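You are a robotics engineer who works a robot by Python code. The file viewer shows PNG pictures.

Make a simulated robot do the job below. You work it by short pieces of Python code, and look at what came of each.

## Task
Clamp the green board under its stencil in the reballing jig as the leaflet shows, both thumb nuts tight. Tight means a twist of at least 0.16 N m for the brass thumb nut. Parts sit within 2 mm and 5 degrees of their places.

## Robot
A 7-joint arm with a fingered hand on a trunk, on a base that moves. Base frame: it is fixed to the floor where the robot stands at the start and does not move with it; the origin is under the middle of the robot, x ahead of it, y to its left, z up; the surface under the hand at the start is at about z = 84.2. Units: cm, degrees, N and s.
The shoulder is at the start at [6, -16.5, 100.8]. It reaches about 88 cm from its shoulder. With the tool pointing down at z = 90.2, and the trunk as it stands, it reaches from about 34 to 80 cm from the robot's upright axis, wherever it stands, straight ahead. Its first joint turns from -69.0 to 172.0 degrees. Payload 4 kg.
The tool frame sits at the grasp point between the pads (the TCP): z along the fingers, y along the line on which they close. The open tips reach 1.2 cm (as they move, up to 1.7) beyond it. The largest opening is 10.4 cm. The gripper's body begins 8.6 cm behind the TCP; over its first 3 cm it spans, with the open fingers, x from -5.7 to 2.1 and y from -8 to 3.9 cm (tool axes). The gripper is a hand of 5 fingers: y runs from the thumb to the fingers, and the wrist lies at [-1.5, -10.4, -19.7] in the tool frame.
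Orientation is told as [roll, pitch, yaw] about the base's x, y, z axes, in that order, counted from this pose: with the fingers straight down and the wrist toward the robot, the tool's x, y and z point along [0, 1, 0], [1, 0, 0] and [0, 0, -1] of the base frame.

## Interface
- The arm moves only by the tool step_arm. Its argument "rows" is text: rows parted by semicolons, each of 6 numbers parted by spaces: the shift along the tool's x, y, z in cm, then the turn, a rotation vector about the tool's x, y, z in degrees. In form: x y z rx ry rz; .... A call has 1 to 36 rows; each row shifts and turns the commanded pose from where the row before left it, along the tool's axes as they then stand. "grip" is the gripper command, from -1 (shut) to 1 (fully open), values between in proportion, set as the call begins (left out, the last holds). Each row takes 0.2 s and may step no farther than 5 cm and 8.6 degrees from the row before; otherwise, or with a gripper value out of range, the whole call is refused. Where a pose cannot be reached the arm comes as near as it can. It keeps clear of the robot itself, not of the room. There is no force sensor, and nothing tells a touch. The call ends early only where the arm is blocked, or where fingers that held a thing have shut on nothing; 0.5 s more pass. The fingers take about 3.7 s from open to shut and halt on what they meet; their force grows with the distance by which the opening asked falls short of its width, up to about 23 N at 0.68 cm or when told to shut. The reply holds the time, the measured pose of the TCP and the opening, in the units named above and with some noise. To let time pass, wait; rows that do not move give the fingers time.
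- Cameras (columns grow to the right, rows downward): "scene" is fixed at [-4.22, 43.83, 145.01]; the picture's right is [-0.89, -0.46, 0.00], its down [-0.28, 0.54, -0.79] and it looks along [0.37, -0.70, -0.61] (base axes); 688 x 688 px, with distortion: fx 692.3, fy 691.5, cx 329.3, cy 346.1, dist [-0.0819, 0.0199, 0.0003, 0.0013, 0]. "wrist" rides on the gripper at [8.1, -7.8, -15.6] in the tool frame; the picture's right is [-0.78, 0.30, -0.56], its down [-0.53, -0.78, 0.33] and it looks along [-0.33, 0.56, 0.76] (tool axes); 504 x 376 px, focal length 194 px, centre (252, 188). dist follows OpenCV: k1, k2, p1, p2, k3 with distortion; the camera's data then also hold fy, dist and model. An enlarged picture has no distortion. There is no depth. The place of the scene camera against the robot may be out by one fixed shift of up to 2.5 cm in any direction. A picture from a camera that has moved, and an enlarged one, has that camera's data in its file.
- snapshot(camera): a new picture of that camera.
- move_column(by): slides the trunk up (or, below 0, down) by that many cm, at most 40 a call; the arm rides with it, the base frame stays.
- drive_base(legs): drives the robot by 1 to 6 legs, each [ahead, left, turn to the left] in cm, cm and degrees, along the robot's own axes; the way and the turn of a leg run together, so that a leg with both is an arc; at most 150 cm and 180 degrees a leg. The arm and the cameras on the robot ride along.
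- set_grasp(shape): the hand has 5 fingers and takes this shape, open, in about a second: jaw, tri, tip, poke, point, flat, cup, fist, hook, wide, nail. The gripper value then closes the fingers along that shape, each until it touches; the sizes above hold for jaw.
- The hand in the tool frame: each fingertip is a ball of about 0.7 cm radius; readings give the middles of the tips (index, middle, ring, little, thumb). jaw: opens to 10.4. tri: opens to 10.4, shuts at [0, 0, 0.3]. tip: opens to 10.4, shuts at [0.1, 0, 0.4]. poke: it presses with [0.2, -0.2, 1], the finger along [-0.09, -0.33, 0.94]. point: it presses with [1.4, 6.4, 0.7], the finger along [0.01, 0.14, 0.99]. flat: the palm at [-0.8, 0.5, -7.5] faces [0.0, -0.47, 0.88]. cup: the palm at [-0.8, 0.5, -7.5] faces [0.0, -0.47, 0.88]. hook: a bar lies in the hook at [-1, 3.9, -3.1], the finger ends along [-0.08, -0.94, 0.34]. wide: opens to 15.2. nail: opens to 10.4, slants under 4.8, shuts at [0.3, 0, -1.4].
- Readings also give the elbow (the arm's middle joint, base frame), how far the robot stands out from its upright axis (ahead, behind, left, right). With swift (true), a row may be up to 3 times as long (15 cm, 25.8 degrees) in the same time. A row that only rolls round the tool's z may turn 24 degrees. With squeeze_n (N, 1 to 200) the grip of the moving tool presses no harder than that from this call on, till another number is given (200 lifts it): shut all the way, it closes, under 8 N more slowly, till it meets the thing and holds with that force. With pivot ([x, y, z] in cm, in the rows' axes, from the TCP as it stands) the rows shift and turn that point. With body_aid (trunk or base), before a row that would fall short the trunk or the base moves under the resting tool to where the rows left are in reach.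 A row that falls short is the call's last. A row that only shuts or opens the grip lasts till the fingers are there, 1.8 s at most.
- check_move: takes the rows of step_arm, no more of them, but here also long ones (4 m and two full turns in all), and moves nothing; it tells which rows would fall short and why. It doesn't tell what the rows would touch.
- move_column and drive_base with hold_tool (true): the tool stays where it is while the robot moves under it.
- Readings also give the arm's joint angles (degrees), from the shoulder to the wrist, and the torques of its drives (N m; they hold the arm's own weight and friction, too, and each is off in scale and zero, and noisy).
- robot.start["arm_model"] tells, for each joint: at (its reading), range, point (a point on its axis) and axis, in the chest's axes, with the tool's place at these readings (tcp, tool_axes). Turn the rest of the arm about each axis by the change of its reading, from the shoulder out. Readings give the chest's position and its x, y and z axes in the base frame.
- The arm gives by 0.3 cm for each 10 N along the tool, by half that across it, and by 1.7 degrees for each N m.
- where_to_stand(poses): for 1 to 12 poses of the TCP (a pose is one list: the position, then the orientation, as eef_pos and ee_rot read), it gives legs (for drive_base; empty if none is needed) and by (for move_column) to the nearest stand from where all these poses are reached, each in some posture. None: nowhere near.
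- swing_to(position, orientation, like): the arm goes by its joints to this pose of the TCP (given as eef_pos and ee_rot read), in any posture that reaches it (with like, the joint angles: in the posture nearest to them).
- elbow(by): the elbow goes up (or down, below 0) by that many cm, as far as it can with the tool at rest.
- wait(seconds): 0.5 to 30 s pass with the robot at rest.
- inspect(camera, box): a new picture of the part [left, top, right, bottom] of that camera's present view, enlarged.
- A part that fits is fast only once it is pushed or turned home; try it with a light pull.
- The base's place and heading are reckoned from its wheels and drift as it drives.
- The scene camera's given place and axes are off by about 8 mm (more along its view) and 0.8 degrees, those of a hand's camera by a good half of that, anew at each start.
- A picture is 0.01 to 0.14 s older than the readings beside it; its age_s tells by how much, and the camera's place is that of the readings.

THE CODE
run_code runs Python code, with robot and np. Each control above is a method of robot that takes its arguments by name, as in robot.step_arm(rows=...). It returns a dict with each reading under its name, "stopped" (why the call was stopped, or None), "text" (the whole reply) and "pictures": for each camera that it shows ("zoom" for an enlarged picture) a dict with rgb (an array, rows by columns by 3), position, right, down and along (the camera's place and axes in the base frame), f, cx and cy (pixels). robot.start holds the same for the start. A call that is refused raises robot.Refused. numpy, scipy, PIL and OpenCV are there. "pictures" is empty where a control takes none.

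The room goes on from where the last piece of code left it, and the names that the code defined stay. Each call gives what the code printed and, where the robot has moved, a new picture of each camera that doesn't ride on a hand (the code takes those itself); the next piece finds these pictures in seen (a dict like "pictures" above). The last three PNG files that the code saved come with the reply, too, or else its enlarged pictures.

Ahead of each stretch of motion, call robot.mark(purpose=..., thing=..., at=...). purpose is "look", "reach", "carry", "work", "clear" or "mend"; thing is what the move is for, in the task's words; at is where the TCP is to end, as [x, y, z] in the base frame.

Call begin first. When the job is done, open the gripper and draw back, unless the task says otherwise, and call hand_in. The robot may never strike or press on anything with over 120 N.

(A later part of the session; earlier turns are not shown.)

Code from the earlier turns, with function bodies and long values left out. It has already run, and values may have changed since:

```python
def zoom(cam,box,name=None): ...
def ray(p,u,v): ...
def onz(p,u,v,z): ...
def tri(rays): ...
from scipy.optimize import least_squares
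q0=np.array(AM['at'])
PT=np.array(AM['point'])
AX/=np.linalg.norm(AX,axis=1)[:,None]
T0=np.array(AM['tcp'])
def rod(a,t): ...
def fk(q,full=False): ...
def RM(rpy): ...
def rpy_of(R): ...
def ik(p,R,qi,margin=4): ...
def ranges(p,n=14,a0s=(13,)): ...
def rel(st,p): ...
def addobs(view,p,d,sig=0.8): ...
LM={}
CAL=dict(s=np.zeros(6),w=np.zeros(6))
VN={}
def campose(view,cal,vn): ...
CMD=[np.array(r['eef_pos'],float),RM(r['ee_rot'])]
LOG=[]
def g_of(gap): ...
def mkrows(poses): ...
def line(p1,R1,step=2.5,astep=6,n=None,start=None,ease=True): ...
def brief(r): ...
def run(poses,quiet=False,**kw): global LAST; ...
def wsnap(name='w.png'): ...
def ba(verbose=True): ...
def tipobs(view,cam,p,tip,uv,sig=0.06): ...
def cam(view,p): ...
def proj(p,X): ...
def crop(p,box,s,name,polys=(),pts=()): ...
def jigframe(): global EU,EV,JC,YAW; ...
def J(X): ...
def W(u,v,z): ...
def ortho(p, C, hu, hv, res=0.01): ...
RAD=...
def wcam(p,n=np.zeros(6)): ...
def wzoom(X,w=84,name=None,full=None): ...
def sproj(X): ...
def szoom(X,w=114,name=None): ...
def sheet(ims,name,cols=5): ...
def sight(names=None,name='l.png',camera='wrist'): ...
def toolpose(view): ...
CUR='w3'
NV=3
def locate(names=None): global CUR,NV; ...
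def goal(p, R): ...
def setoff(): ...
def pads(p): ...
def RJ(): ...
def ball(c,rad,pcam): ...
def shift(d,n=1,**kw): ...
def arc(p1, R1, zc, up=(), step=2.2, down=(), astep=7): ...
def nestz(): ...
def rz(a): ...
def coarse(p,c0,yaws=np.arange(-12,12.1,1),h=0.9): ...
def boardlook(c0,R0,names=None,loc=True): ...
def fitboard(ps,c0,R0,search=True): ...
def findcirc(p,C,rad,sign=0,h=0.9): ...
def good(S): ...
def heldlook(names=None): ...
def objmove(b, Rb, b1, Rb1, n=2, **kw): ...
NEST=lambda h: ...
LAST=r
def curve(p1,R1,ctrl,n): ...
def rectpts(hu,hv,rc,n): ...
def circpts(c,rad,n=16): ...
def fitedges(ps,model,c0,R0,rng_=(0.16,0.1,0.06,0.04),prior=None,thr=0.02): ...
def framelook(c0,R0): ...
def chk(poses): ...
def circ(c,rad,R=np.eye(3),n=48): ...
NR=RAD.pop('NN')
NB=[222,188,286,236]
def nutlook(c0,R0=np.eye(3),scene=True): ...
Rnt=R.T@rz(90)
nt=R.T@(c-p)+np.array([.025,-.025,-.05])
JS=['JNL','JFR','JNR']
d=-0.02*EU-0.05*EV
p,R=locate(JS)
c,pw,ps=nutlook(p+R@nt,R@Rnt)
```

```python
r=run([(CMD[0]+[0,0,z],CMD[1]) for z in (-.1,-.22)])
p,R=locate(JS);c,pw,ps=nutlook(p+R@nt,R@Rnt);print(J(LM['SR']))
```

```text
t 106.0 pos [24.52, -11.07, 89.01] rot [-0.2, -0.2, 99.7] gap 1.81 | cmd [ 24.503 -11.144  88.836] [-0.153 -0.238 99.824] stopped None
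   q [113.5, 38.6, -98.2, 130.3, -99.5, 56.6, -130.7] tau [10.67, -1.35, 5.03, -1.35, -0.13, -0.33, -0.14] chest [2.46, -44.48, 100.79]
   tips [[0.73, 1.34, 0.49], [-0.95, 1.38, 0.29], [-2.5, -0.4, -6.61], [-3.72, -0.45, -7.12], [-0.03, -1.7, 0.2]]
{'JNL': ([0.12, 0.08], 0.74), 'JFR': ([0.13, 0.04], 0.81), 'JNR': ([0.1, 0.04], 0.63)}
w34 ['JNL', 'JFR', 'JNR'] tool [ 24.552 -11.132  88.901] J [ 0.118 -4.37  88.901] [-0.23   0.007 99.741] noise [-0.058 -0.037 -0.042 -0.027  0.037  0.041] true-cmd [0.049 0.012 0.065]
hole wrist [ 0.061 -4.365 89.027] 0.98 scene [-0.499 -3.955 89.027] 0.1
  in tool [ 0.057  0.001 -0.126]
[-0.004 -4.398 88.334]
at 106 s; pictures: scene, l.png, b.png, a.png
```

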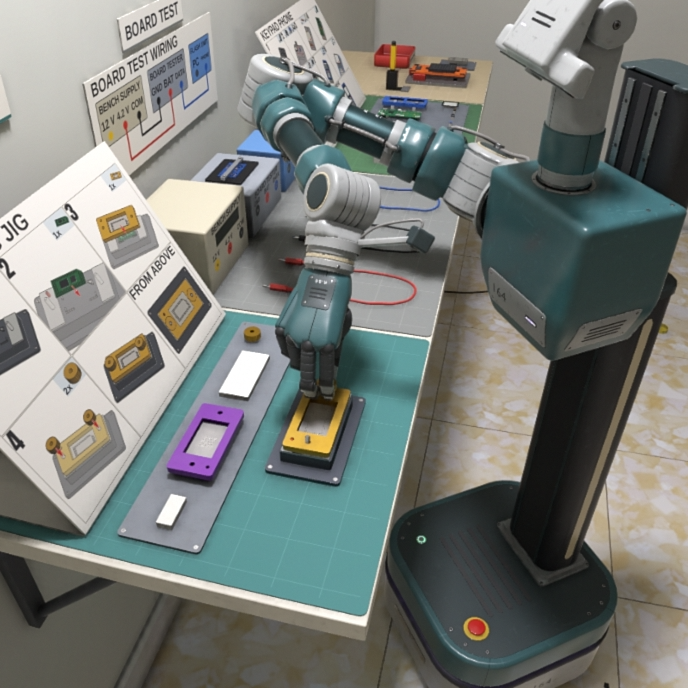

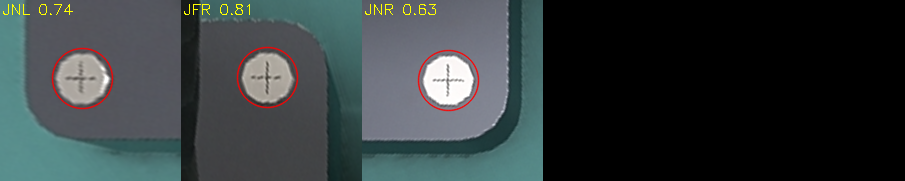

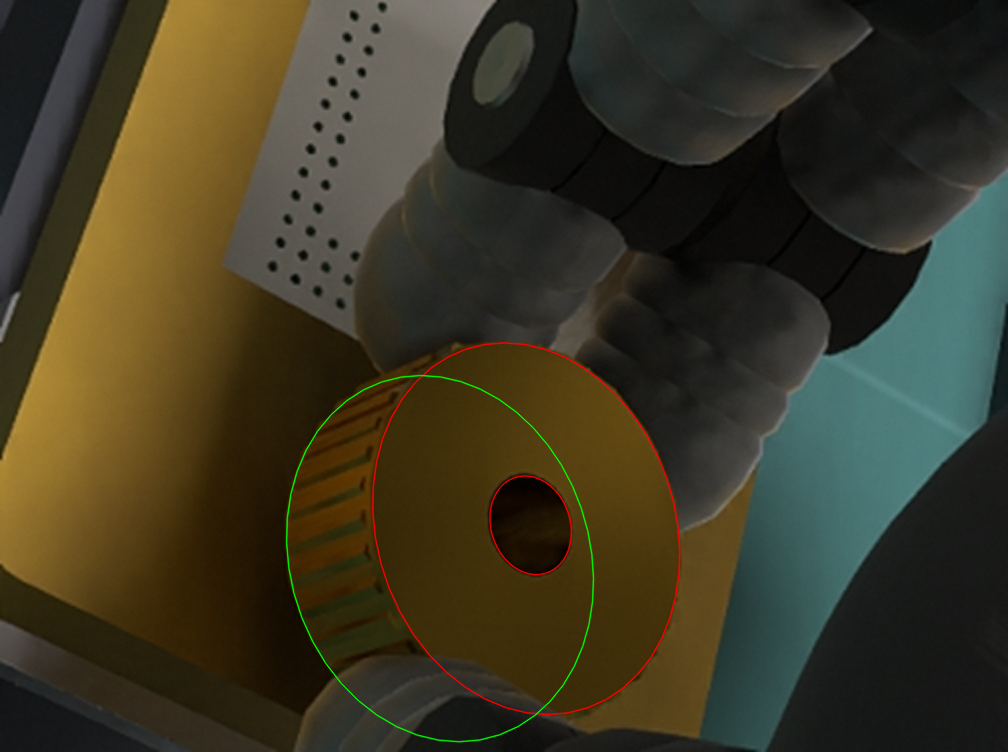

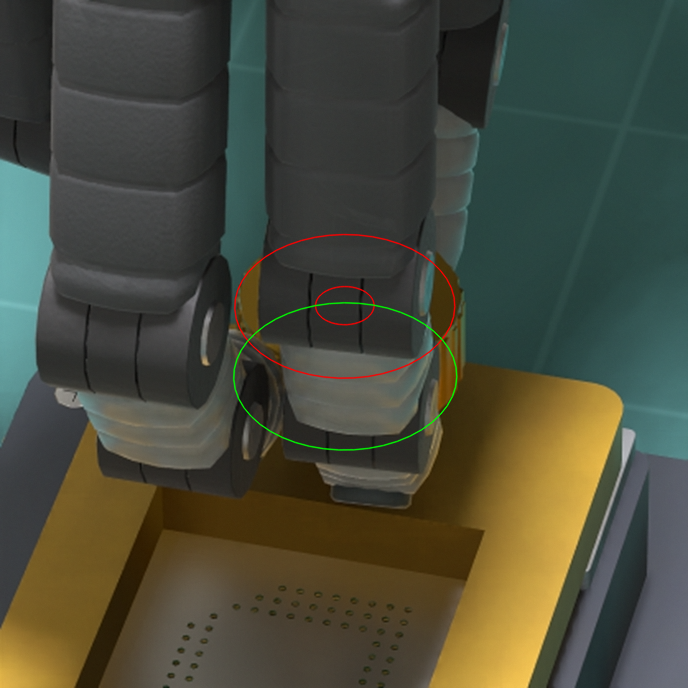

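```python
PIV=np.array([0.08,0.0,0.0])
def turn(deg,step=15,quiet=False,**kw):
    # positive: clockwise seen from above
    global LAST
    n=max(1,int(np.ceil(abs(deg)/step)));s=np.arange(n+1)/n
    if n>3: s=s-0.3*np.sin(2*np.pi*s)/(2*np.pi)
    r=robot.step_arm(rows='; '.join('0 0 0 0 0 %.3f'%a for a in np.diff(s)*deg),pivot=PIV.tolist(),**kw)
    if r['stopped']:
        print(r['text']);CMD[:]=[np.array(r['eef_pos'],float),RM(r['ee_rot'])]
    else:
        c=CMD[0]+CMD[1]@PIV;Rn=CMD[1]@rz(deg);CMD[:]=[c-Rn@PIV,Rn]
    LAST=r;LOG.append((CMD[0].copy(),CMD[1].copy(),{k:v for k,v in r.items() if k!='pictures'}))
    if not quiet: brief(r)
    return r
RAD.pop('NF',None) if False else None
def locate(names=None):
    # the places are fixed now: only this view's pose is fitted
    global CUR,NV
    import io,contextlib
    with contextlib.redirect_stdout(io.StringIO()): S=sight(names)
    S=good({k:v for k,v in S.items() if v[2]>0.17});NV+=1;CUR='v%d'%NV
    addobs(CUR,wsnap(None),{})
    def res(n):
        o,R=campose(CUR,CAL,{CUR:n});r=[]
        for k,v in S.items():
            c=R.T@(LM[k]-o);q=v[0];r+=[(q['cx']+q['f']*c[0]/c[2]-v[1][0])/.5,(q['cy']+q['f']*c[1]/c[2]-v[1][1])/.5]
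        return np.r_[r,n/np.array([.1,.1,.1,.06,.06,.06])]
    s=least_squares(res,np.zeros(6),loss='soft_l1',f_scale=2);VN[CUR]=s.x
    p,R=toolpose(CUR)
    print(CUR,list(S),'tool J',J(p),rpy_of(R),'cost',round(2*s.cost,1),'true-cmd',p-CMD[0])
    return p,R
NUTLOG=[]
def nutstate(S,z0,names=None):
    p,R=locate(names);c0=np.r_[LM[S][:2],z0]
    pw=cam(CUR,zoom('wrist',NB));ps=szoom(c0-[0,0,.7],60);out=[]
    for q in (pw,ps):
        X,s,_=findcirc(q,c0,*NR);d=X-q['position'];d/=np.linalg.norm(d)
        x,e=tri([(q['position'],d),(c0,np.array([0,0,1.]))]);out.append((round(float(x[2]),3),round(float(2*e[0]),3),round(float(s),2)))
    c=np.r_[c0[:2],out[1][0] if out[1][2]>.6 else out[0][0]]
    print('  nut top z (z,miss,score): wrist',out[0],'scene',out[1],'in tool',R.T@(c-p))
    pl=[(circ(c,1.185),(255,0,0))]
    crop(pw,[0,0,504,376],2,'b.png',pl);crop(ps,[0,0,688,688],1,'a.png',pl)
    NUTLOG.append((c,p,R,pw,ps));return c,p,R
robot.mark(purpose='work',thing='first thumb nut',at=CMD[0].round(1).tolist())
r=turn(86,12)
c,p,R=nutstate('SR',89.1)
```

```text
t 108.0 pos [24.4, -11.18, 88.96] rot [0.2, -0.1, 14.2] gap 1.59 | cmd [ 24.443 -11.235  88.835] [ 0.227 -0.169 13.823] stopped None
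   q [121.1, 10.8, -100.9, 120.8, -89.0, 100.1, -39.5] tau [11.77, 2.03, 4.87, -2.17, -0.35, 0.47, -0.12] chest [2.35, -44.43, 100.93]
   tips [[0.93, 1.45, 0.5], [-0.95, 1.38, 0.35], [-2.5, -0.4, -6.61], [-3.72, -0.45, -7.12], [-0.01, -1.6, 0.35]]
v35 ['JFL', 'JNL', 'JNR', 'PL', 'PR', 'PP'] tool J [ 0.031 -4.537 88.906] [ 0.193  0.103 14.208] cost 3.4 true-cmd [ 0.065 -0.079  0.071]
  nut top z (z,miss,score): wrist (89.119, 0.0, 1.21) scene (89.113, 0.017, 1.17) in tool [ 0.139 -0.035 -0.207]
at 108 s; pictures: scene, l.png, b.png, a.png
```

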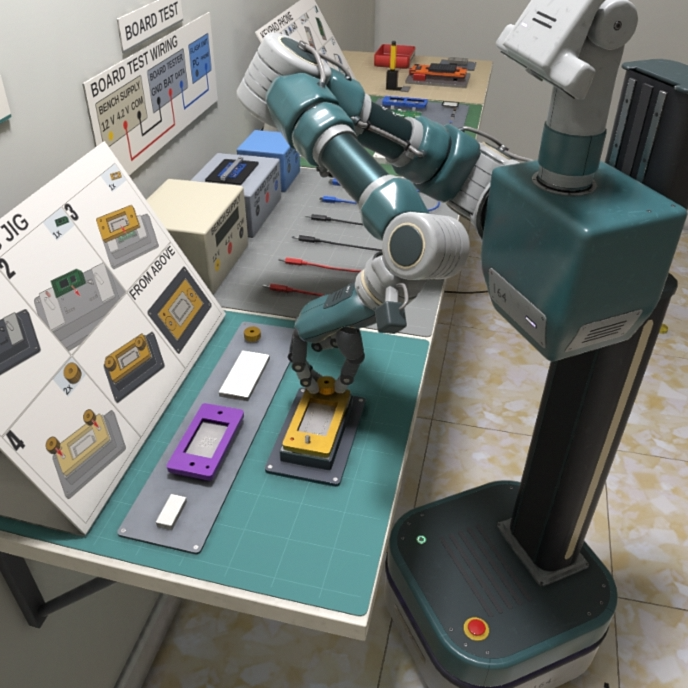

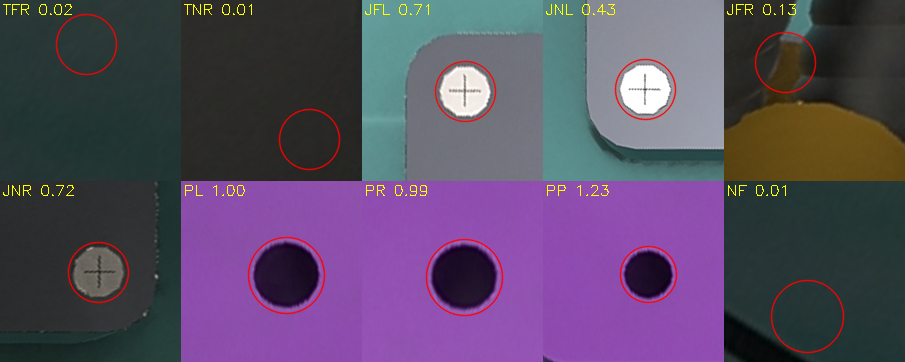

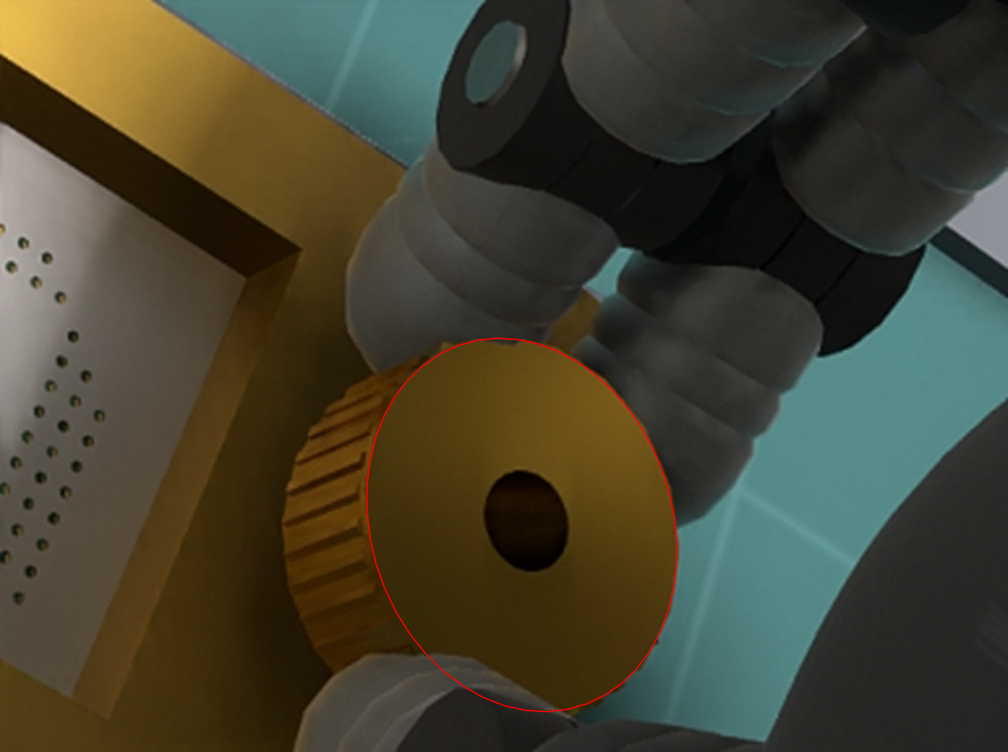

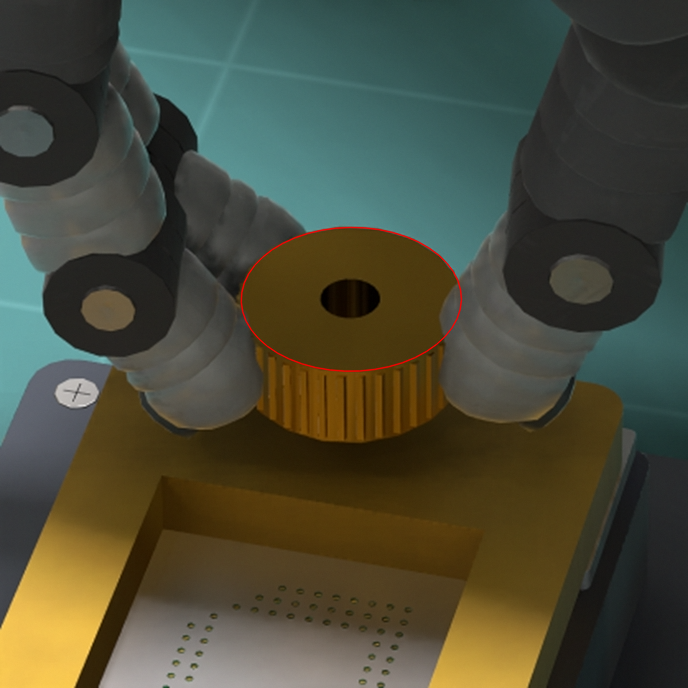

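```python
r=turn(144,14)
c,p,R=nutstate('SR',89.1);print(r['text'])
```

```text
t 110.5 pos [24.49, -11.12, 89.01] rot [0.1, -0.2, -130.1] gap 1.54 | cmd [ 24.363 -11.106  88.836] [  -0.084    0.27  -130.177] stopped None
   q [120.8, 10.8, -117.6, 88.6, -24.7, 90.1, 60.0] tau [14.52, 1.89, 4.85, -2.34, 0.44, 0.53, -0.06] chest [2.48, -44.32, 100.83]
   tips [[0.93, 1.45, 0.5], [-0.95, 1.38, 0.35], [-2.5, -0.4, -6.61], [-3.72, -0.45, -7.12], [0.01, -1.76, 0.3]]
v36 ['TNR', 'JFL', 'JFR', 'NF'] tool J [-0.082 -4.36  88.896] [   0.079    0.21  -129.683] cost 11.1 true-cmd [-0.008 -0.063  0.061]
  nut top z (z,miss,score): wrist (89.043, 0.013, 0.73) scene (89.075, 0.008, 1.28) in tool [ 0.078 -0.041 -0.179]
clock: 110.5
eef_pos: [24.49, -11.12, 89.01]
ee_rot: [0.1, -0.2, -130.1]
finger_gap: 1.54
shape: tri
fingertips: [[0.93, 1.45, 0.5], [-0.95, 1.38, 0.35], [-2.5, -0.4, -6.61], [-3.72, -0.45, -7.12], [0.01, -1.76, 0.3]]
joint angles: [120.8, 10.8, -117.6, 88.6, -24.7, 90.1, 60.0]
joint torques: [14.52, 1.89, 4.85, -2.34, 0.44, 0.53, -0.06]
elbow: [41.12, -31.03, 117.24]
joints allow a turn about the tool's z of: [120.0, -250.0]
trunk travel left (down, up): [-50.4, 40.6]
robot x, y, heading: [1.89, -44.65, 50.2]
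stands out: [56.5, 24.0, 24.0, 28.5]
chest position: [2.48, -44.32, 100.83]
chest axes: [[0.6434, 0.7655, -0.0025], [-0.7655, 0.6434, 0.0012], [0.0026, 0.0011, 1.0]]
at 110 s; pictures: scene, l.png, b.png, a.png
```

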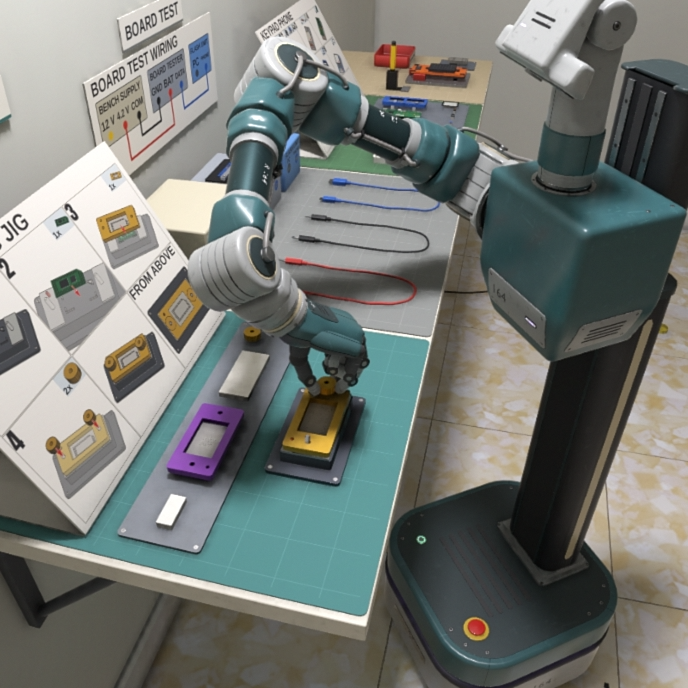

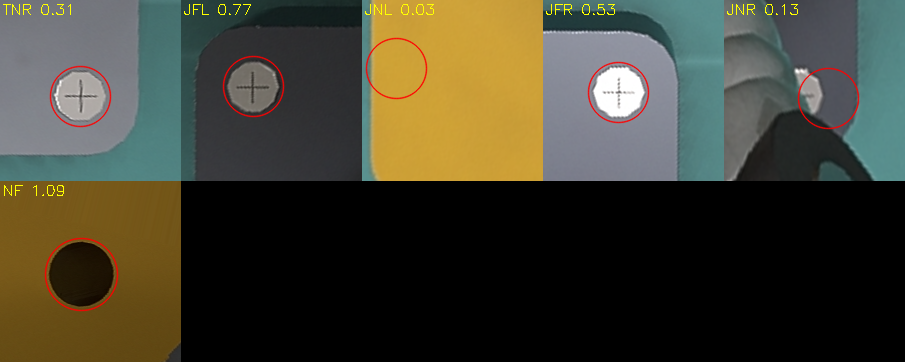

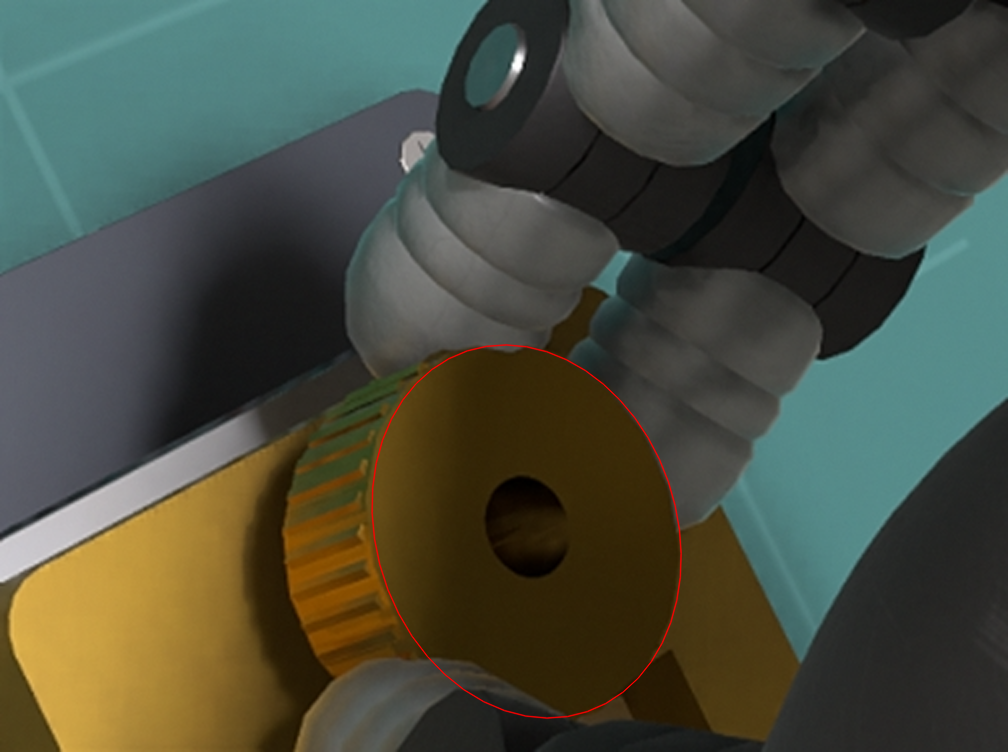

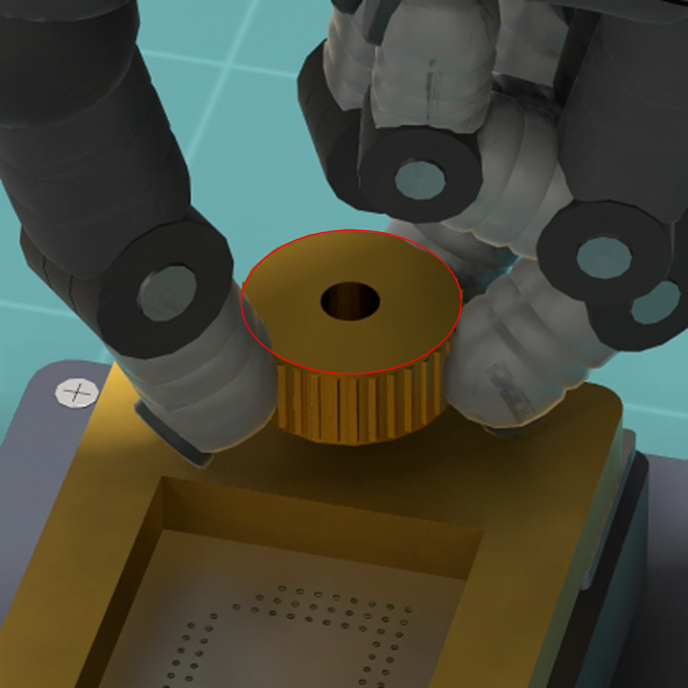

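```python
r=turn(70,14)
c,p,R=nutstate('SR',89.06)
def regrip(top,yaw=100,sq=10,lat=np.zeros(3)):
    r=shift([0,0,0],grip=g_of(3.4),squeeze_n=200,quiet=True)
    assert r['finger_gap']>2.9,r['text']
    a=(yaw-rpy_of(CMD[1])[2])%360
    # the first and last few degrees also carry the small change of height
    def ease(deg,d):
        c=CMD[0]+CMD[1]@PIV;Rn=CMD[1]@rz(deg);return CMD[1].T@d
    d=np.array([0,0,top+0.04-CMD[0][2]])+lat
    n=int(np.ceil((a-8)/18));s=np.arange(n+1)/n;s=s-0.3*np.sin(2*np.pi*s)/(2*np.pi)
    rows=['%.4f %.4f %.4f 0 0 -8'%tuple(CMD[1].T@d)]+['0 0 0 0 0 %.3f'%x for x in -np.diff(s)*(a-8)]
    global LAST
    r=robot.step_arm(rows='; '.join(rows),pivot=PIV.tolist());assert not r['stopped'],r['text']
    c=CMD[0]+CMD[1]@PIV+d;Rn=CMD[1]@rz(-a);CMD[:]=[c-Rn@PIV,Rn]
    LAST=r;LOG.append((CMD[0].copy(),CMD[1].copy(),{k:v for k,v in r.items() if k!='pictures'}));brief(r)
regrip(89.055)
c,p,R=nutstate('SR',89.06)
```

```text
t 111.9 pos [24.44, -11.02, 88.9] rot [-0.1, 0.2, 160.0] gap 1.54 | cmd [ 24.451 -11.083  88.836] [ -0.283   0.013 159.823] stopped None
   q [135.5, 24.5, -132.1, 110.2, -13.6, 44.0, 105.8] tau [12.3, -0.08, 4.7, -3.0, 0.28, -0.05, -0.06] chest [2.4, -44.44, 100.85]
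   tips [[0.93, 1.45, 0.5], [-0.95, 1.38, 0.35], [-2.5, -0.4, -6.61], [-3.72, -0.45, -7.12], [-0.01, -1.65, 0.33]]
v37 ['JNL', 'JFR', 'JNR', 'PL', 'PR', 'PP'] tool J [ 0.037 -4.285 88.834] [ -0.147   0.261 160.01 ] cost 6.3 true-cmd [ 0.002  0.014 -0.002]
  nut top z (z,miss,score): wrist (89.018, 0.005, 0.99) scene (89.052, 0.003, 0.74) in tool [ 0.117 -0.03  -0.218]
t 117.5 pos [24.33, -11.21, 89.13] rot [-0.2, -0.2, 100.3] gap 3.47 | cmd [ 24.503 -11.144  89.095] [ -0.154  -0.238 100.   ] stopped None
   q [115.4, 38.5, -99.9, 130.3, -98.4, 55.0, -131.1] tau [11.98, 0.12, 7.02, -2.01, -0.52, -0.53, -0.1] chest [2.45, -44.45, 100.88]
   tips [[0.8, 2.41, 0.39], [-0.95, 2.36, 0.34], [-2.51, -0.68, -5.48], [-3.69, -0.91, -6.14], [0.02, -2.56, 0.3]]
v38 ['JNL', 'JNR'] tool J [ 0.055 -4.386 89.043] [ -0.1     0.005 100.168] cost 0.7 true-cmd [-0.008 -0.019 -0.052]
  nut top z (z,miss,score): wrist (89.043, 0.015, 1.07) scene (89.273, 0.234, 0.09) in tool [ 0.058 -0.016 -0.   ]
at 117 s; pictures: scene, l.png, b.png, a.png
```

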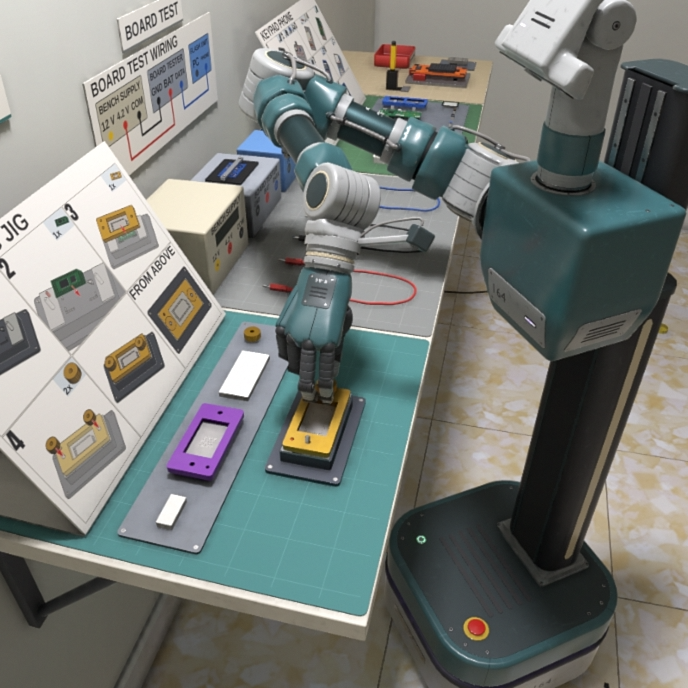

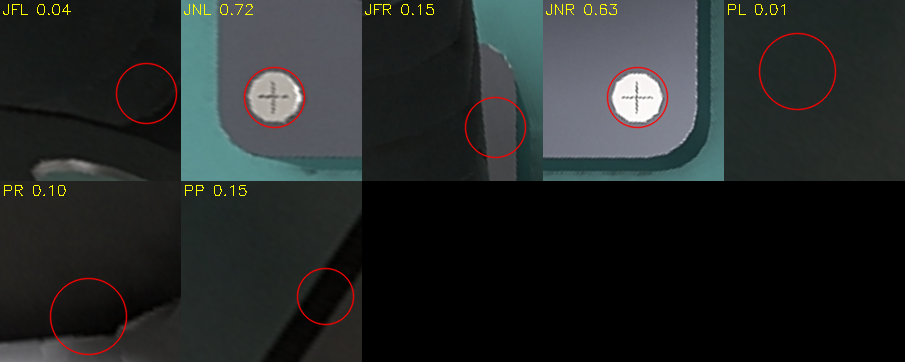

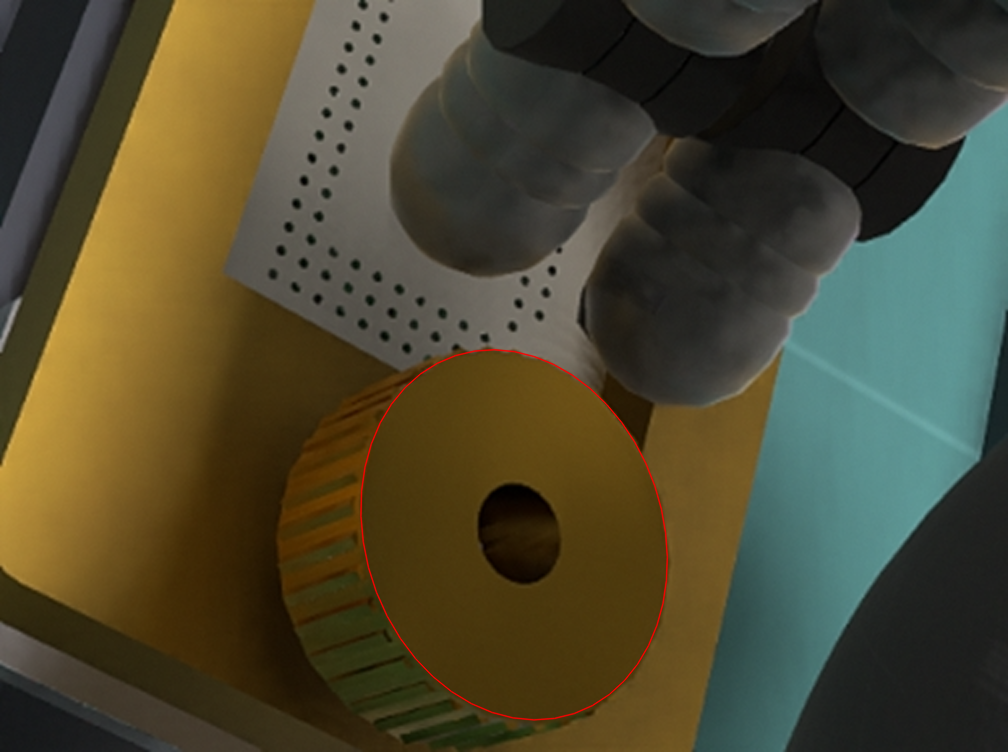

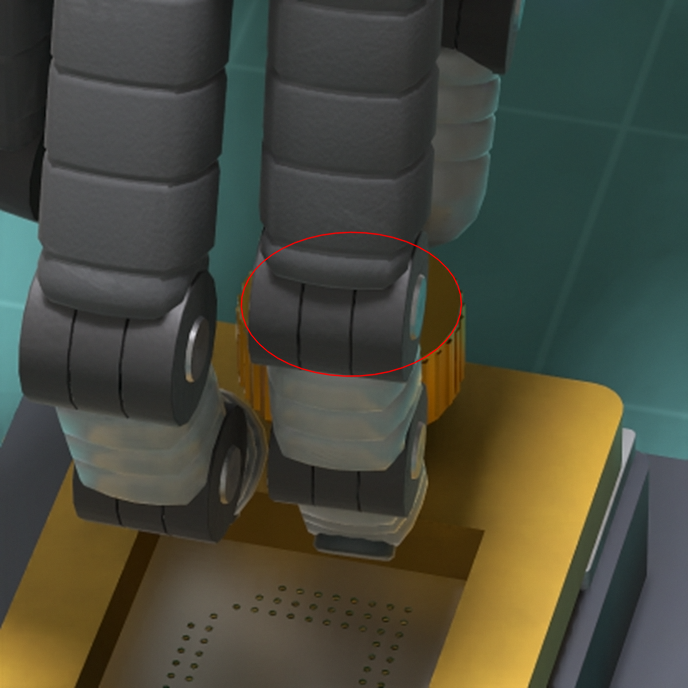

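```python
def stroke(deg,dz=-0.06,step=15,quiet=False):
    global LAST
    d=np.array([0,0,dz]);n=max(1,int(np.ceil((deg-7)/step)));s=np.arange(n+1)/n
    if n>3:s=s-0.3*np.sin(2*np.pi*s)/(2*np.pi)
    rows=['%.4f %.4f %.4f 0 0 7'%tuple(CMD[1].T@d)]+['0 0 0 0 0 %.3f'%x for x in np.diff(s)*(deg-7)]
    r=robot.step_arm(rows='; '.join(rows),pivot=PIV.tolist())
    LAST=r
    if r['stopped']:
        CMD[:]=[np.array(r['eef_pos'],float),RM(r['ee_rot'])];raise RuntimeError(r['text'])
    c=CMD[0]+CMD[1]@PIV+d;Rn=CMD[1]@rz(deg);CMD[:]=[c-Rn@PIV,Rn]
    LOG.append((CMD[0].copy(),CMD[1].copy(),{k:v for k,v in r.items() if k!='pictures'}));brief(r);return r
robot.mark(purpose='work',thing='first thumb nut',at=[24.5,-11.1,88.8])
top=89.052
for i in range(2):
    if i: regrip(top)
    shift([0,0,0],grip=-1,squeeze_n=8,quiet=True)
    stroke(300)
    c,p,R=nutstate('SR',top-0.083)
    assert abs(top-c[2]-0.083)<0.045,c
    top=c[2]
```

```text
t 123.9 pos [24.46, -11.05, 89.03] rot [0.2, -0.1, 159.9] gap 1.68 | cmd [ 24.451 -11.082  89.035] [ -0.283   0.014 160.   ] stopped None
   q [134.1, 25.6, -130.4, 110.1, -16.0, 44.8, 108.1] tau [13.69, 0.33, 6.16, -2.39, 0.77, 0.25, -0.04] chest [2.49, -44.29, 100.96]
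   tips [[0.83, 1.43, 0.32], [-0.82, 1.38, 0.52], [-2.53, -0.42, -6.6], [-3.65, -0.47, -7.05], [-0.14, -1.68, 0.3]]
v39 ['JNL', 'JFR', 'JNR', 'PL', 'PR', 'PP'] tool J [ 0.075 -4.314 88.916] [  0.371   0.076 159.887] cost 4.3 true-cmd [ 0.046 -0.005 -0.119]
  nut top z (z,miss,score): wrist (88.953, 0.008, 1.01) scene (88.969, 0.0, 1.25) in tool [ 0.115  0.019 -0.052]
t 129.5 pos [24.34, -11.1, 88.78] rot [-0.3, -0.5, 100.3] gap 3.34 | cmd [ 24.503 -11.144  89.009] [ -0.154  -0.238 100.   ] stopped None
   q [116.6, 38.3, -101.7, 130.5, -99.0, 53.5, -130.6] tau [11.91, 0.29, 6.84, -2.15, -0.53, -0.51, -0.1] chest [2.5, -44.38, 100.91]
   tips [[0.98, 2.38, 0.38], [-0.89, 2.36, 0.46], [-2.53, -0.64, -5.53], [-3.72, -0.8, -6.21], [-0.08, -2.48, 0.33]]
t 135.7 pos [24.37, -11.12, 88.74] rot [-0.3, -0.1, 160.1] gap 1.78 | cmd [ 24.451 -11.082  88.949] [ -0.283   0.014 160.   ] stopped None
   q [134.9, 25.1, -131.4, 110.5, -15.0, 44.0, 106.7] tau [14.46, 1.13, 6.65, -5.57, 0.63, -0.55, -0.21] chest [2.44, -44.34, 100.85]
   tips [[0.93, 1.39, 0.38], [-0.96, 1.41, 0.29], [-2.52, -0.34, -6.59], [-3.71, -0.45, -6.93], [-0.11, -1.68, 0.18]]
v40 ['JNL', 'JFR', 'JNR', 'PL', 'PR', 'PP'] tool J [ 0.056 -4.35  88.788] [ -0.333   0.23  160.121] cost 3.8 true-cmd [ 0.035 -0.044 -0.161]
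  nut top z (z,miss,score): wrist (88.858, 0.006, 0.87) scene (88.878, 0.003, 1.07) in tool [ 0.073  0.023 -0.091]
at 136 s; pictures: scene, l.png, b.png, a.png
```

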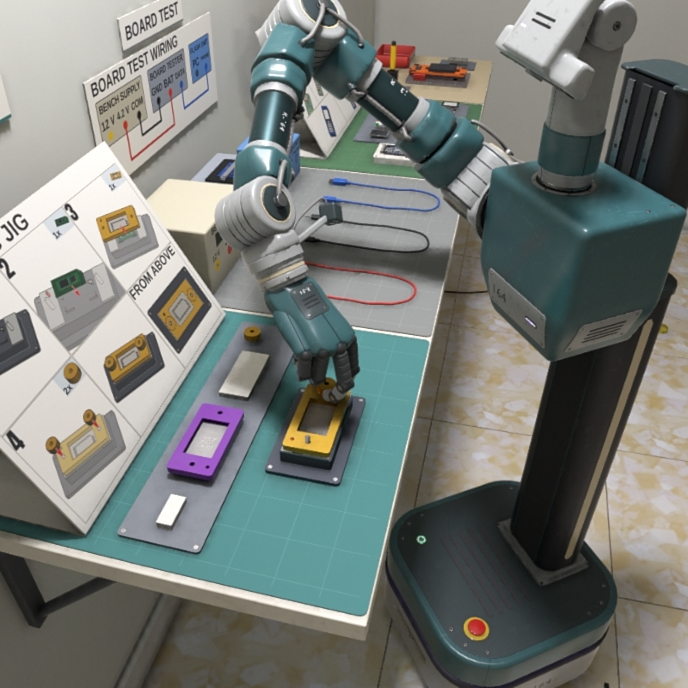

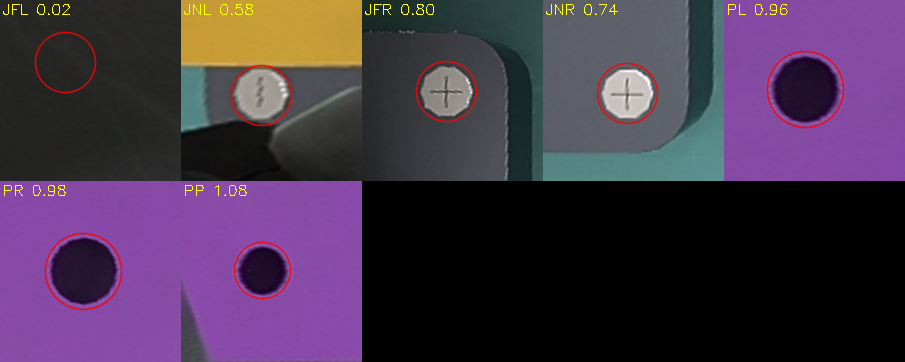

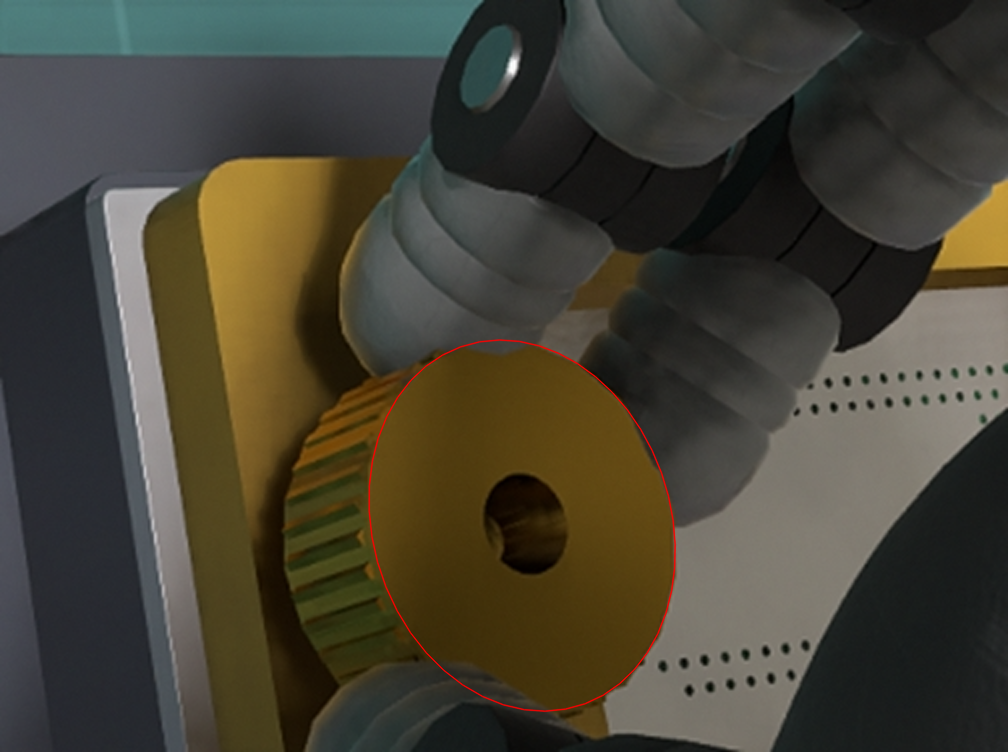

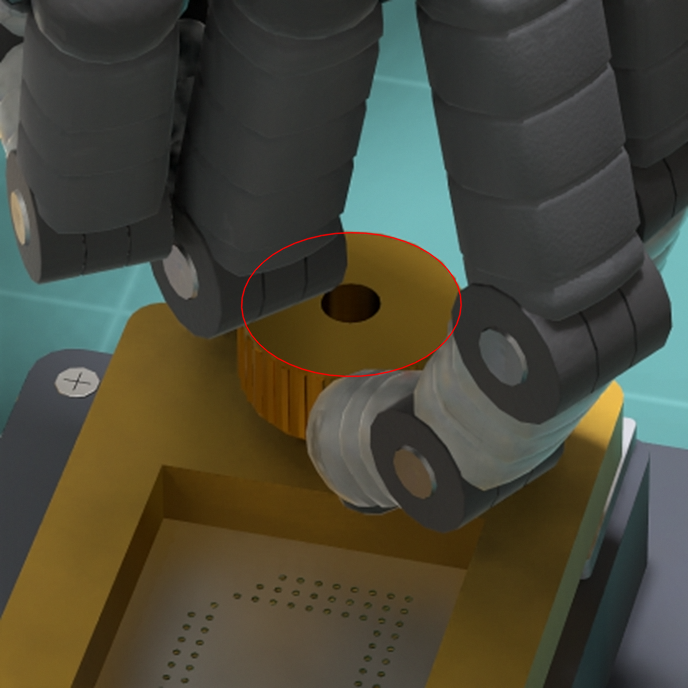

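```python
regrip(top+0.02)
shift([0,0,0],grip=-1,squeeze_n=8,quiet=True)
stroke(300)
c,p,R=nutstate('SR',top-0.083);top=c[2]
def regress(q):
    R=np.eye(3);t=np.zeros(3);ps=[];axs=[];Rs=[]
    for i in range(7):
        ps.append((R@PT[i]+t)/100);axs.append(R@AX[i])
        Ri=rod(AX[i],np.radians(q[i]-q0[i]));t=R@(PT[i]-Ri@PT[i])+t;R=R@Ri;Rs.append(R)
    tcp=(R@T0+t)/100;Y=np.zeros((7,35));g=np.array([0,0,9.81])
    for j in range(7):
        for l in range(j,7):
            Y[j,4*l]=axs[j]@np.cross(ps[l]-ps[j],g)
            for k in range(3):Y[j,4*l+1+k]=axs[j]@np.cross(Rs[l][:,k],g)*0.1
        Y[j,28+j]=1
    Jt=np.array([np.r_[np.cross(axs[j],tcp-ps[j]),axs[j]] for j in range(7)])
    return Y,Jt
SIG=np.array([.45,.7,.3,.28,.08,.07,.035])
def fitgrav(free):
    global TH
    A=np.vstack([regress(l['joint angles'])[0]/SIG[:,None] for l in free]);b=np.concatenate([np.array(l['joint torques'])/SIG for l in free])
    pr=np.r_[np.ones(28)/2,1/SIG/2]
    TH=np.linalg.lstsq(np.vstack([A,np.diag(pr)]),np.r_[b,np.zeros(35)],rcond=None)[0]
    print('residual',((A@TH-b).reshape(-1,7)*SIG).std(0),len(free))
def wrench(ls):
    Y,Jt=regress(np.mean([l['joint angles'] for l in ls],0));d=np.mean([l['joint torques'] for l in ls],0)-Y@TH
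    s=SIG*np.sqrt(1/len(ls)+0.15);A=np.vstack([Jt/s[:,None],np.diag(1/np.array([15,15,15,.04,.04,1]))])
    w=np.linalg.lstsq(A,np.r_[d/s,np.zeros(6)],rcond=None)[0];return w,np.sqrt(np.diag(np.linalg.inv(A.T@A)))
FREE=[robot.start]+[l[2] for l in LOG if (l[2]['clock']<104 and not any(abs(l[2]['clock']-t)<.06 for t in (42.5,48.0,49.5,56.8,58.3,91.1,99.8)) and not 91<l[2]['clock']<93) or (l[2]['clock']>112 and l[2]['finger_gap']>2.9)]
fitgrav(FREE)
for l in LOG:
    if l[2]['clock']>102: w,s=wrench([l[2]]);print(l[2]['clock'],l[2]['finger_gap'],round(rpy_of(l[1])[2]),w.round(2),s[5].round(3))
```

```text
t 141.2 pos [24.45, -11.18, 88.87] rot [-0.2, -0.4, 100.2] gap 3.27 | cmd [ 24.503 -11.144  88.938] [ -0.154  -0.238 100.   ] stopped None
   q [114.8, 38.8, -99.8, 130.6, -99.2, 55.0, -131.0] tau [12.14, -0.36, 7.14, -2.29, -0.39, -0.57, -0.18] chest [2.5, -44.37, 100.93]
   tips [[0.87, 2.43, 0.49], [-0.82, 2.34, 0.43], [-2.57, -0.68, -5.61], [-3.71, -0.82, -6.2], [-0.02, -2.35, 0.26]]
t 147.8 pos [24.57, -10.93, 88.76] rot [-0.1, 0.1, 160.2] gap 1.7 | cmd [ 24.451 -11.082  88.878] [ -0.283   0.014 160.   ] stopped None
   q [135.7, 24.2, -132.8, 110.3, -12.8, 43.9, 104.8] tau [13.59, 0.64, 6.46, -2.93, 0.91, 0.19, -0.09] chest [2.5, -44.29, 100.94]
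   tips [[0.91, 1.5, 0.4], [-0.93, 1.58, 0.41], [-2.45, -0.31, -6.45], [-3.62, -0.65, -7.15], [-0.02, -1.65, 0.27]]
v41 ['JNL', 'JFR', 'JNR', 'PL', 'PR', 'PP'] tool J [ 0.133 -4.331 88.758] [ -0.039   0.348 160.217] cost 4.5 true-cmd [ 0.106 -0.007 -0.12 ]
  nut top z (z,miss,score): wrist (88.792, 0.01, 0.91) scene (88.808, 0.017, 1.05) in tool [ 0.132  0.077 -0.05 ]
residual [0.339 0.367 0.22  0.226 0.066 0.051 0.036] 36
102.9 1.76 100 [ 0.02  0.    0.35 -0.    0.   -0.04] 0.05
103.7 1.76 100 [-0.28  0.11 -0.23  0.    0.    0.02] 0.05
104.7 1.76 100 [ 0.61  0.45  0.19 -0.    0.   -0.01] 0.05
105.4 1.78 100 [ 0.33  0.13 -0.5   0.   -0.   -0.05] 0.05
106.0 1.81 100 [-0.49  1.07 -5.16 -0.   -0.   -0.02] 0.05
108.0 1.59 14 [ 0.47 -0.13 -3.11  0.   -0.01 -0.05] 0.051
110.5 1.54 -130 [-0.99 -1.31 -3.19 -0.   -0.   -0.08] 0.048
111.9 1.54 160 [-0.29 -0.88 -2.96 -0.   -0.01 -0.13] 0.051
113.4 3.42 160 [-0.05 -0.18  0.31 -0.   -0.   -0.01] 0.051
117.5 3.47 100 [-0.35  0.06  0.44  0.   -0.01 -0.05] 0.05
119.2 1.72 100 [-0.92 -0.2   0.12  0.    0.    0.  ] 0.05
123.9 1.68 160 [-2.34 -0.76  0.82 -0.   -0.01 -0.03] 0.051
125.4 3.31 160 [-0.15  0.19 -0.12 -0.   -0.    0.01] 0.051
129.5 3.34 100 [-0.14  0.13  0.15  0.   -0.01 -0.06] 0.051
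131.0 1.74 100 [-0.21 -1.3   0.92 -0.    0.01  0.02] 0.051
135.7 1.78 160 [ 2.07 -0.47  4.38  0.    0.    0.02] 0.051
137.2 3.27 160 [0.05 0.08 0.15 0.   0.   0.02] 0.051
141.2 3.27 100 [-0.71 -0.28  0.95  0.    0.    0.04] 0.05
142.9 1.65 100 [-0.13 -0.5  -0.16  0.    0.01  0.01] 0.051
147.8 1.7 160 [-2.16  0.11  1.86 -0.   -0.01  0.04] 0.051
at 148 s; pictures: scene, l.png, b.png, a.png
```

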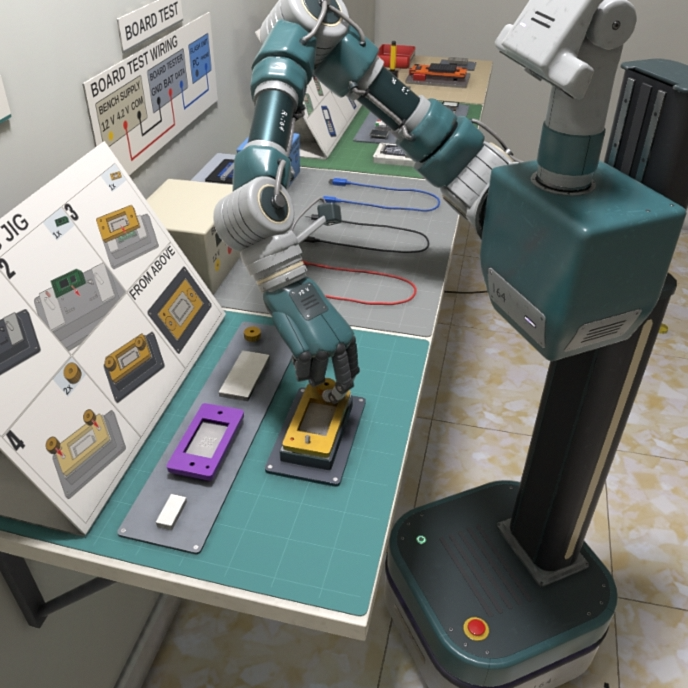

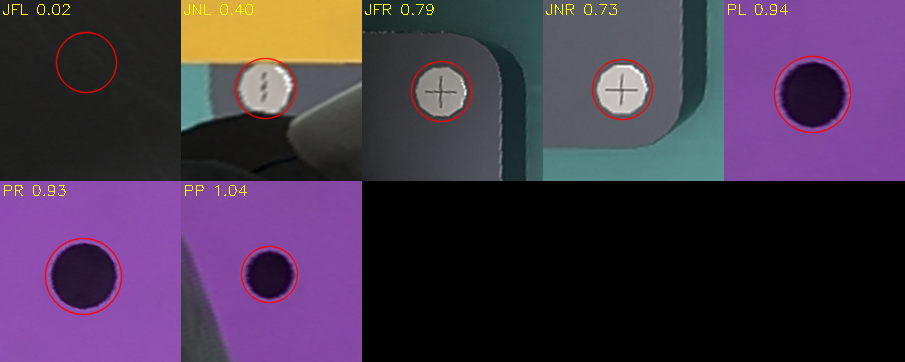

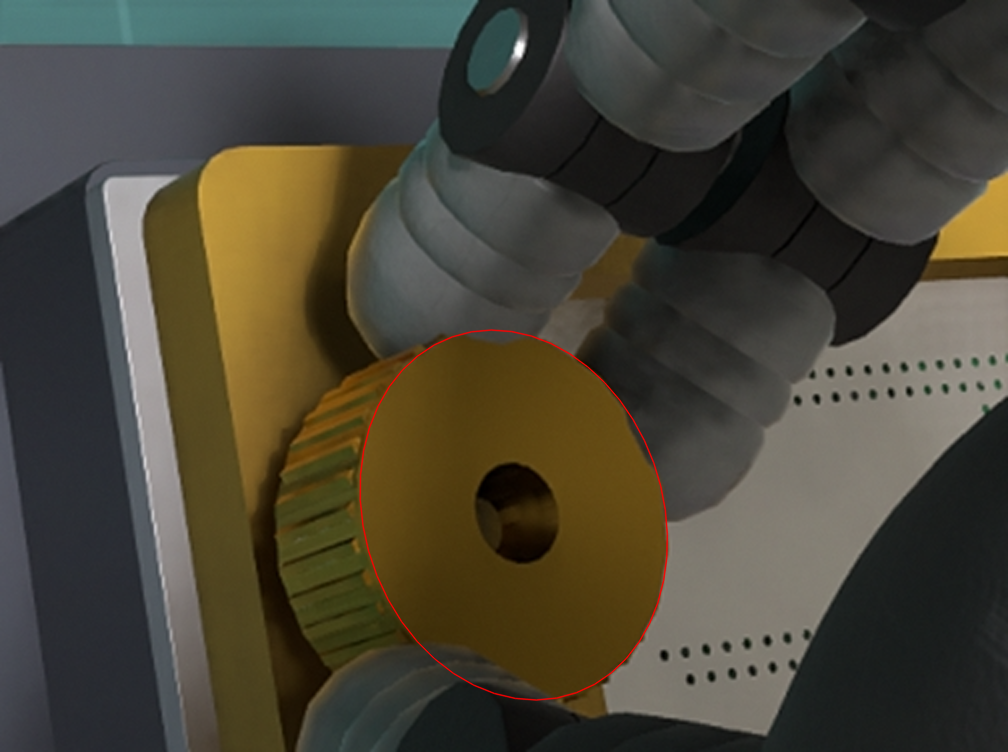

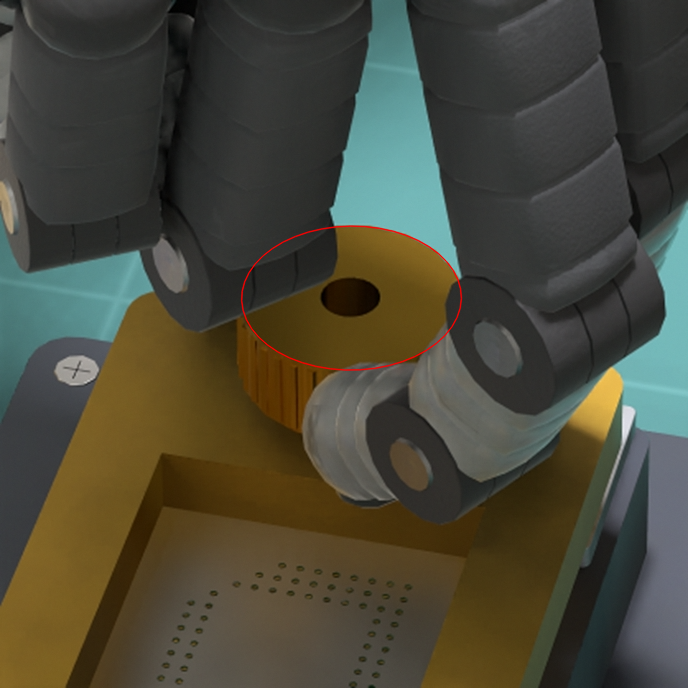

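```python
regrip(88.80+0.04)
shift([0,0,0],grip=-1,squeeze_n=14,quiet=True)
for i,a in enumerate((160,70,70)):
    r=stroke(a) if i==0 else turn(a,12)
    w,s=wrench([r]);print('wrench',w.round(2))
    if w[5]<-0.15:break
c,p,R=nutstate('SR',88.74);top=c[2]
```

```text
t 153.5 pos [24.49, -11.1, 88.8] rot [-0.4, -0.5, 100.1] gap 3.32 | cmd [ 24.503 -11.144  88.88 ] [ -0.154  -0.238 100.   ] stopped None
   q [115.8, 38.5, -100.8, 130.5, -99.2, 54.3, -130.8] tau [11.84, -0.22, 6.92, -2.36, -0.38, -0.54, -0.17] chest [2.58, -44.39, 100.79]
   tips [[0.76, 2.35, 0.32], [-0.99, 2.4, 0.4], [-2.53, -0.71, -5.52], [-3.64, -0.9, -6.11], [-0.02, -2.48, 0.27]]
t 157.9 pos [24.37, -11.12, 88.76] rot [0.4, -0.3, -60.0] gap 1.44 | cmd [ 24.354 -11.198  88.819] [  0.226   0.171 -60.   ] stopped None
   q [123.9, -0.2, -113.0, 93.9, -49.1, 105.4, 10.1] tau [13.31, 2.98, 4.93, -2.93, 0.86, 0.8, -0.24] chest [2.41, -44.2, 100.86]
   tips [[0.92, 1.37, 0.39], [-1.02, 1.15, 0.33], [-2.51, -0.52, -6.56], [-3.71, -0.48, -7.08], [0.02, -1.57, 0.26]]
wrench [-3.09 -0.01 -1.13  0.    0.02 -0.05]
t 159.6 pos [24.4, -11.1, 88.8] rot [0.2, 0.3, -130.2] gap 1.45 | cmd [ 24.362 -11.106  88.82 ] [  -0.083    0.271 -130.   ] stopped None
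   q [121.3, 10.7, -118.3, 89.0, -24.4, 89.4, 59.9] tau [16.56, 2.71, 6.14, -2.31, 1.01, 0.93, -0.1] chest [2.51, -44.23, 101.01]
   tips [[0.98, 1.27, 0.43], [-0.83, 1.3, 0.34], [-2.51, -0.52, -6.56], [-3.71, -0.48, -7.08], [-0.08, -1.58, 0.32]]
wrench [-1.98 -1.08  1.89  0.   -0.01  0.03]
t 161.3 pos [24.41, -11.02, 88.8] rot [-0.1, 0.0, 160.3] gap 1.33 | cmd [ 24.451 -11.082  88.82 ] [ -0.283   0.014 160.   ] stopped None
   q [135.1, 24.6, -131.9, 110.3, -13.9, 44.0, 105.7] tau [14.12, 0.37, 6.28, -2.87, 1.02, 0.3, 0.06] chest [2.53, -44.31, 100.97]
   tips [[0.95, 1.26, 0.44], [-0.83, 1.33, 0.34], [-2.51, -0.52, -6.56], [-3.71, -0.48, -7.08], [0.02, -1.63, 0.32]]
wrench [-2.73 -0.95  2.76 -0.   -0.01 -0.12]
v42 ['JNL', 'JFR', 'JNR', 'PL', 'PR', 'PP'] tool J [ 0.053 -4.255 88.709] [ -0.108   0.131 160.3  ] cost 6.8 true-cmd [ 0.01   0.047 -0.111]
  nut top z (z,miss,score): wrist (88.698, 0.004, 0.8) scene (88.734, 0.012, 0.88) in tool [ 0.151 -0.032 -0.026]
at 161 s; pictures: scene, l.png, b.png, a.png
```

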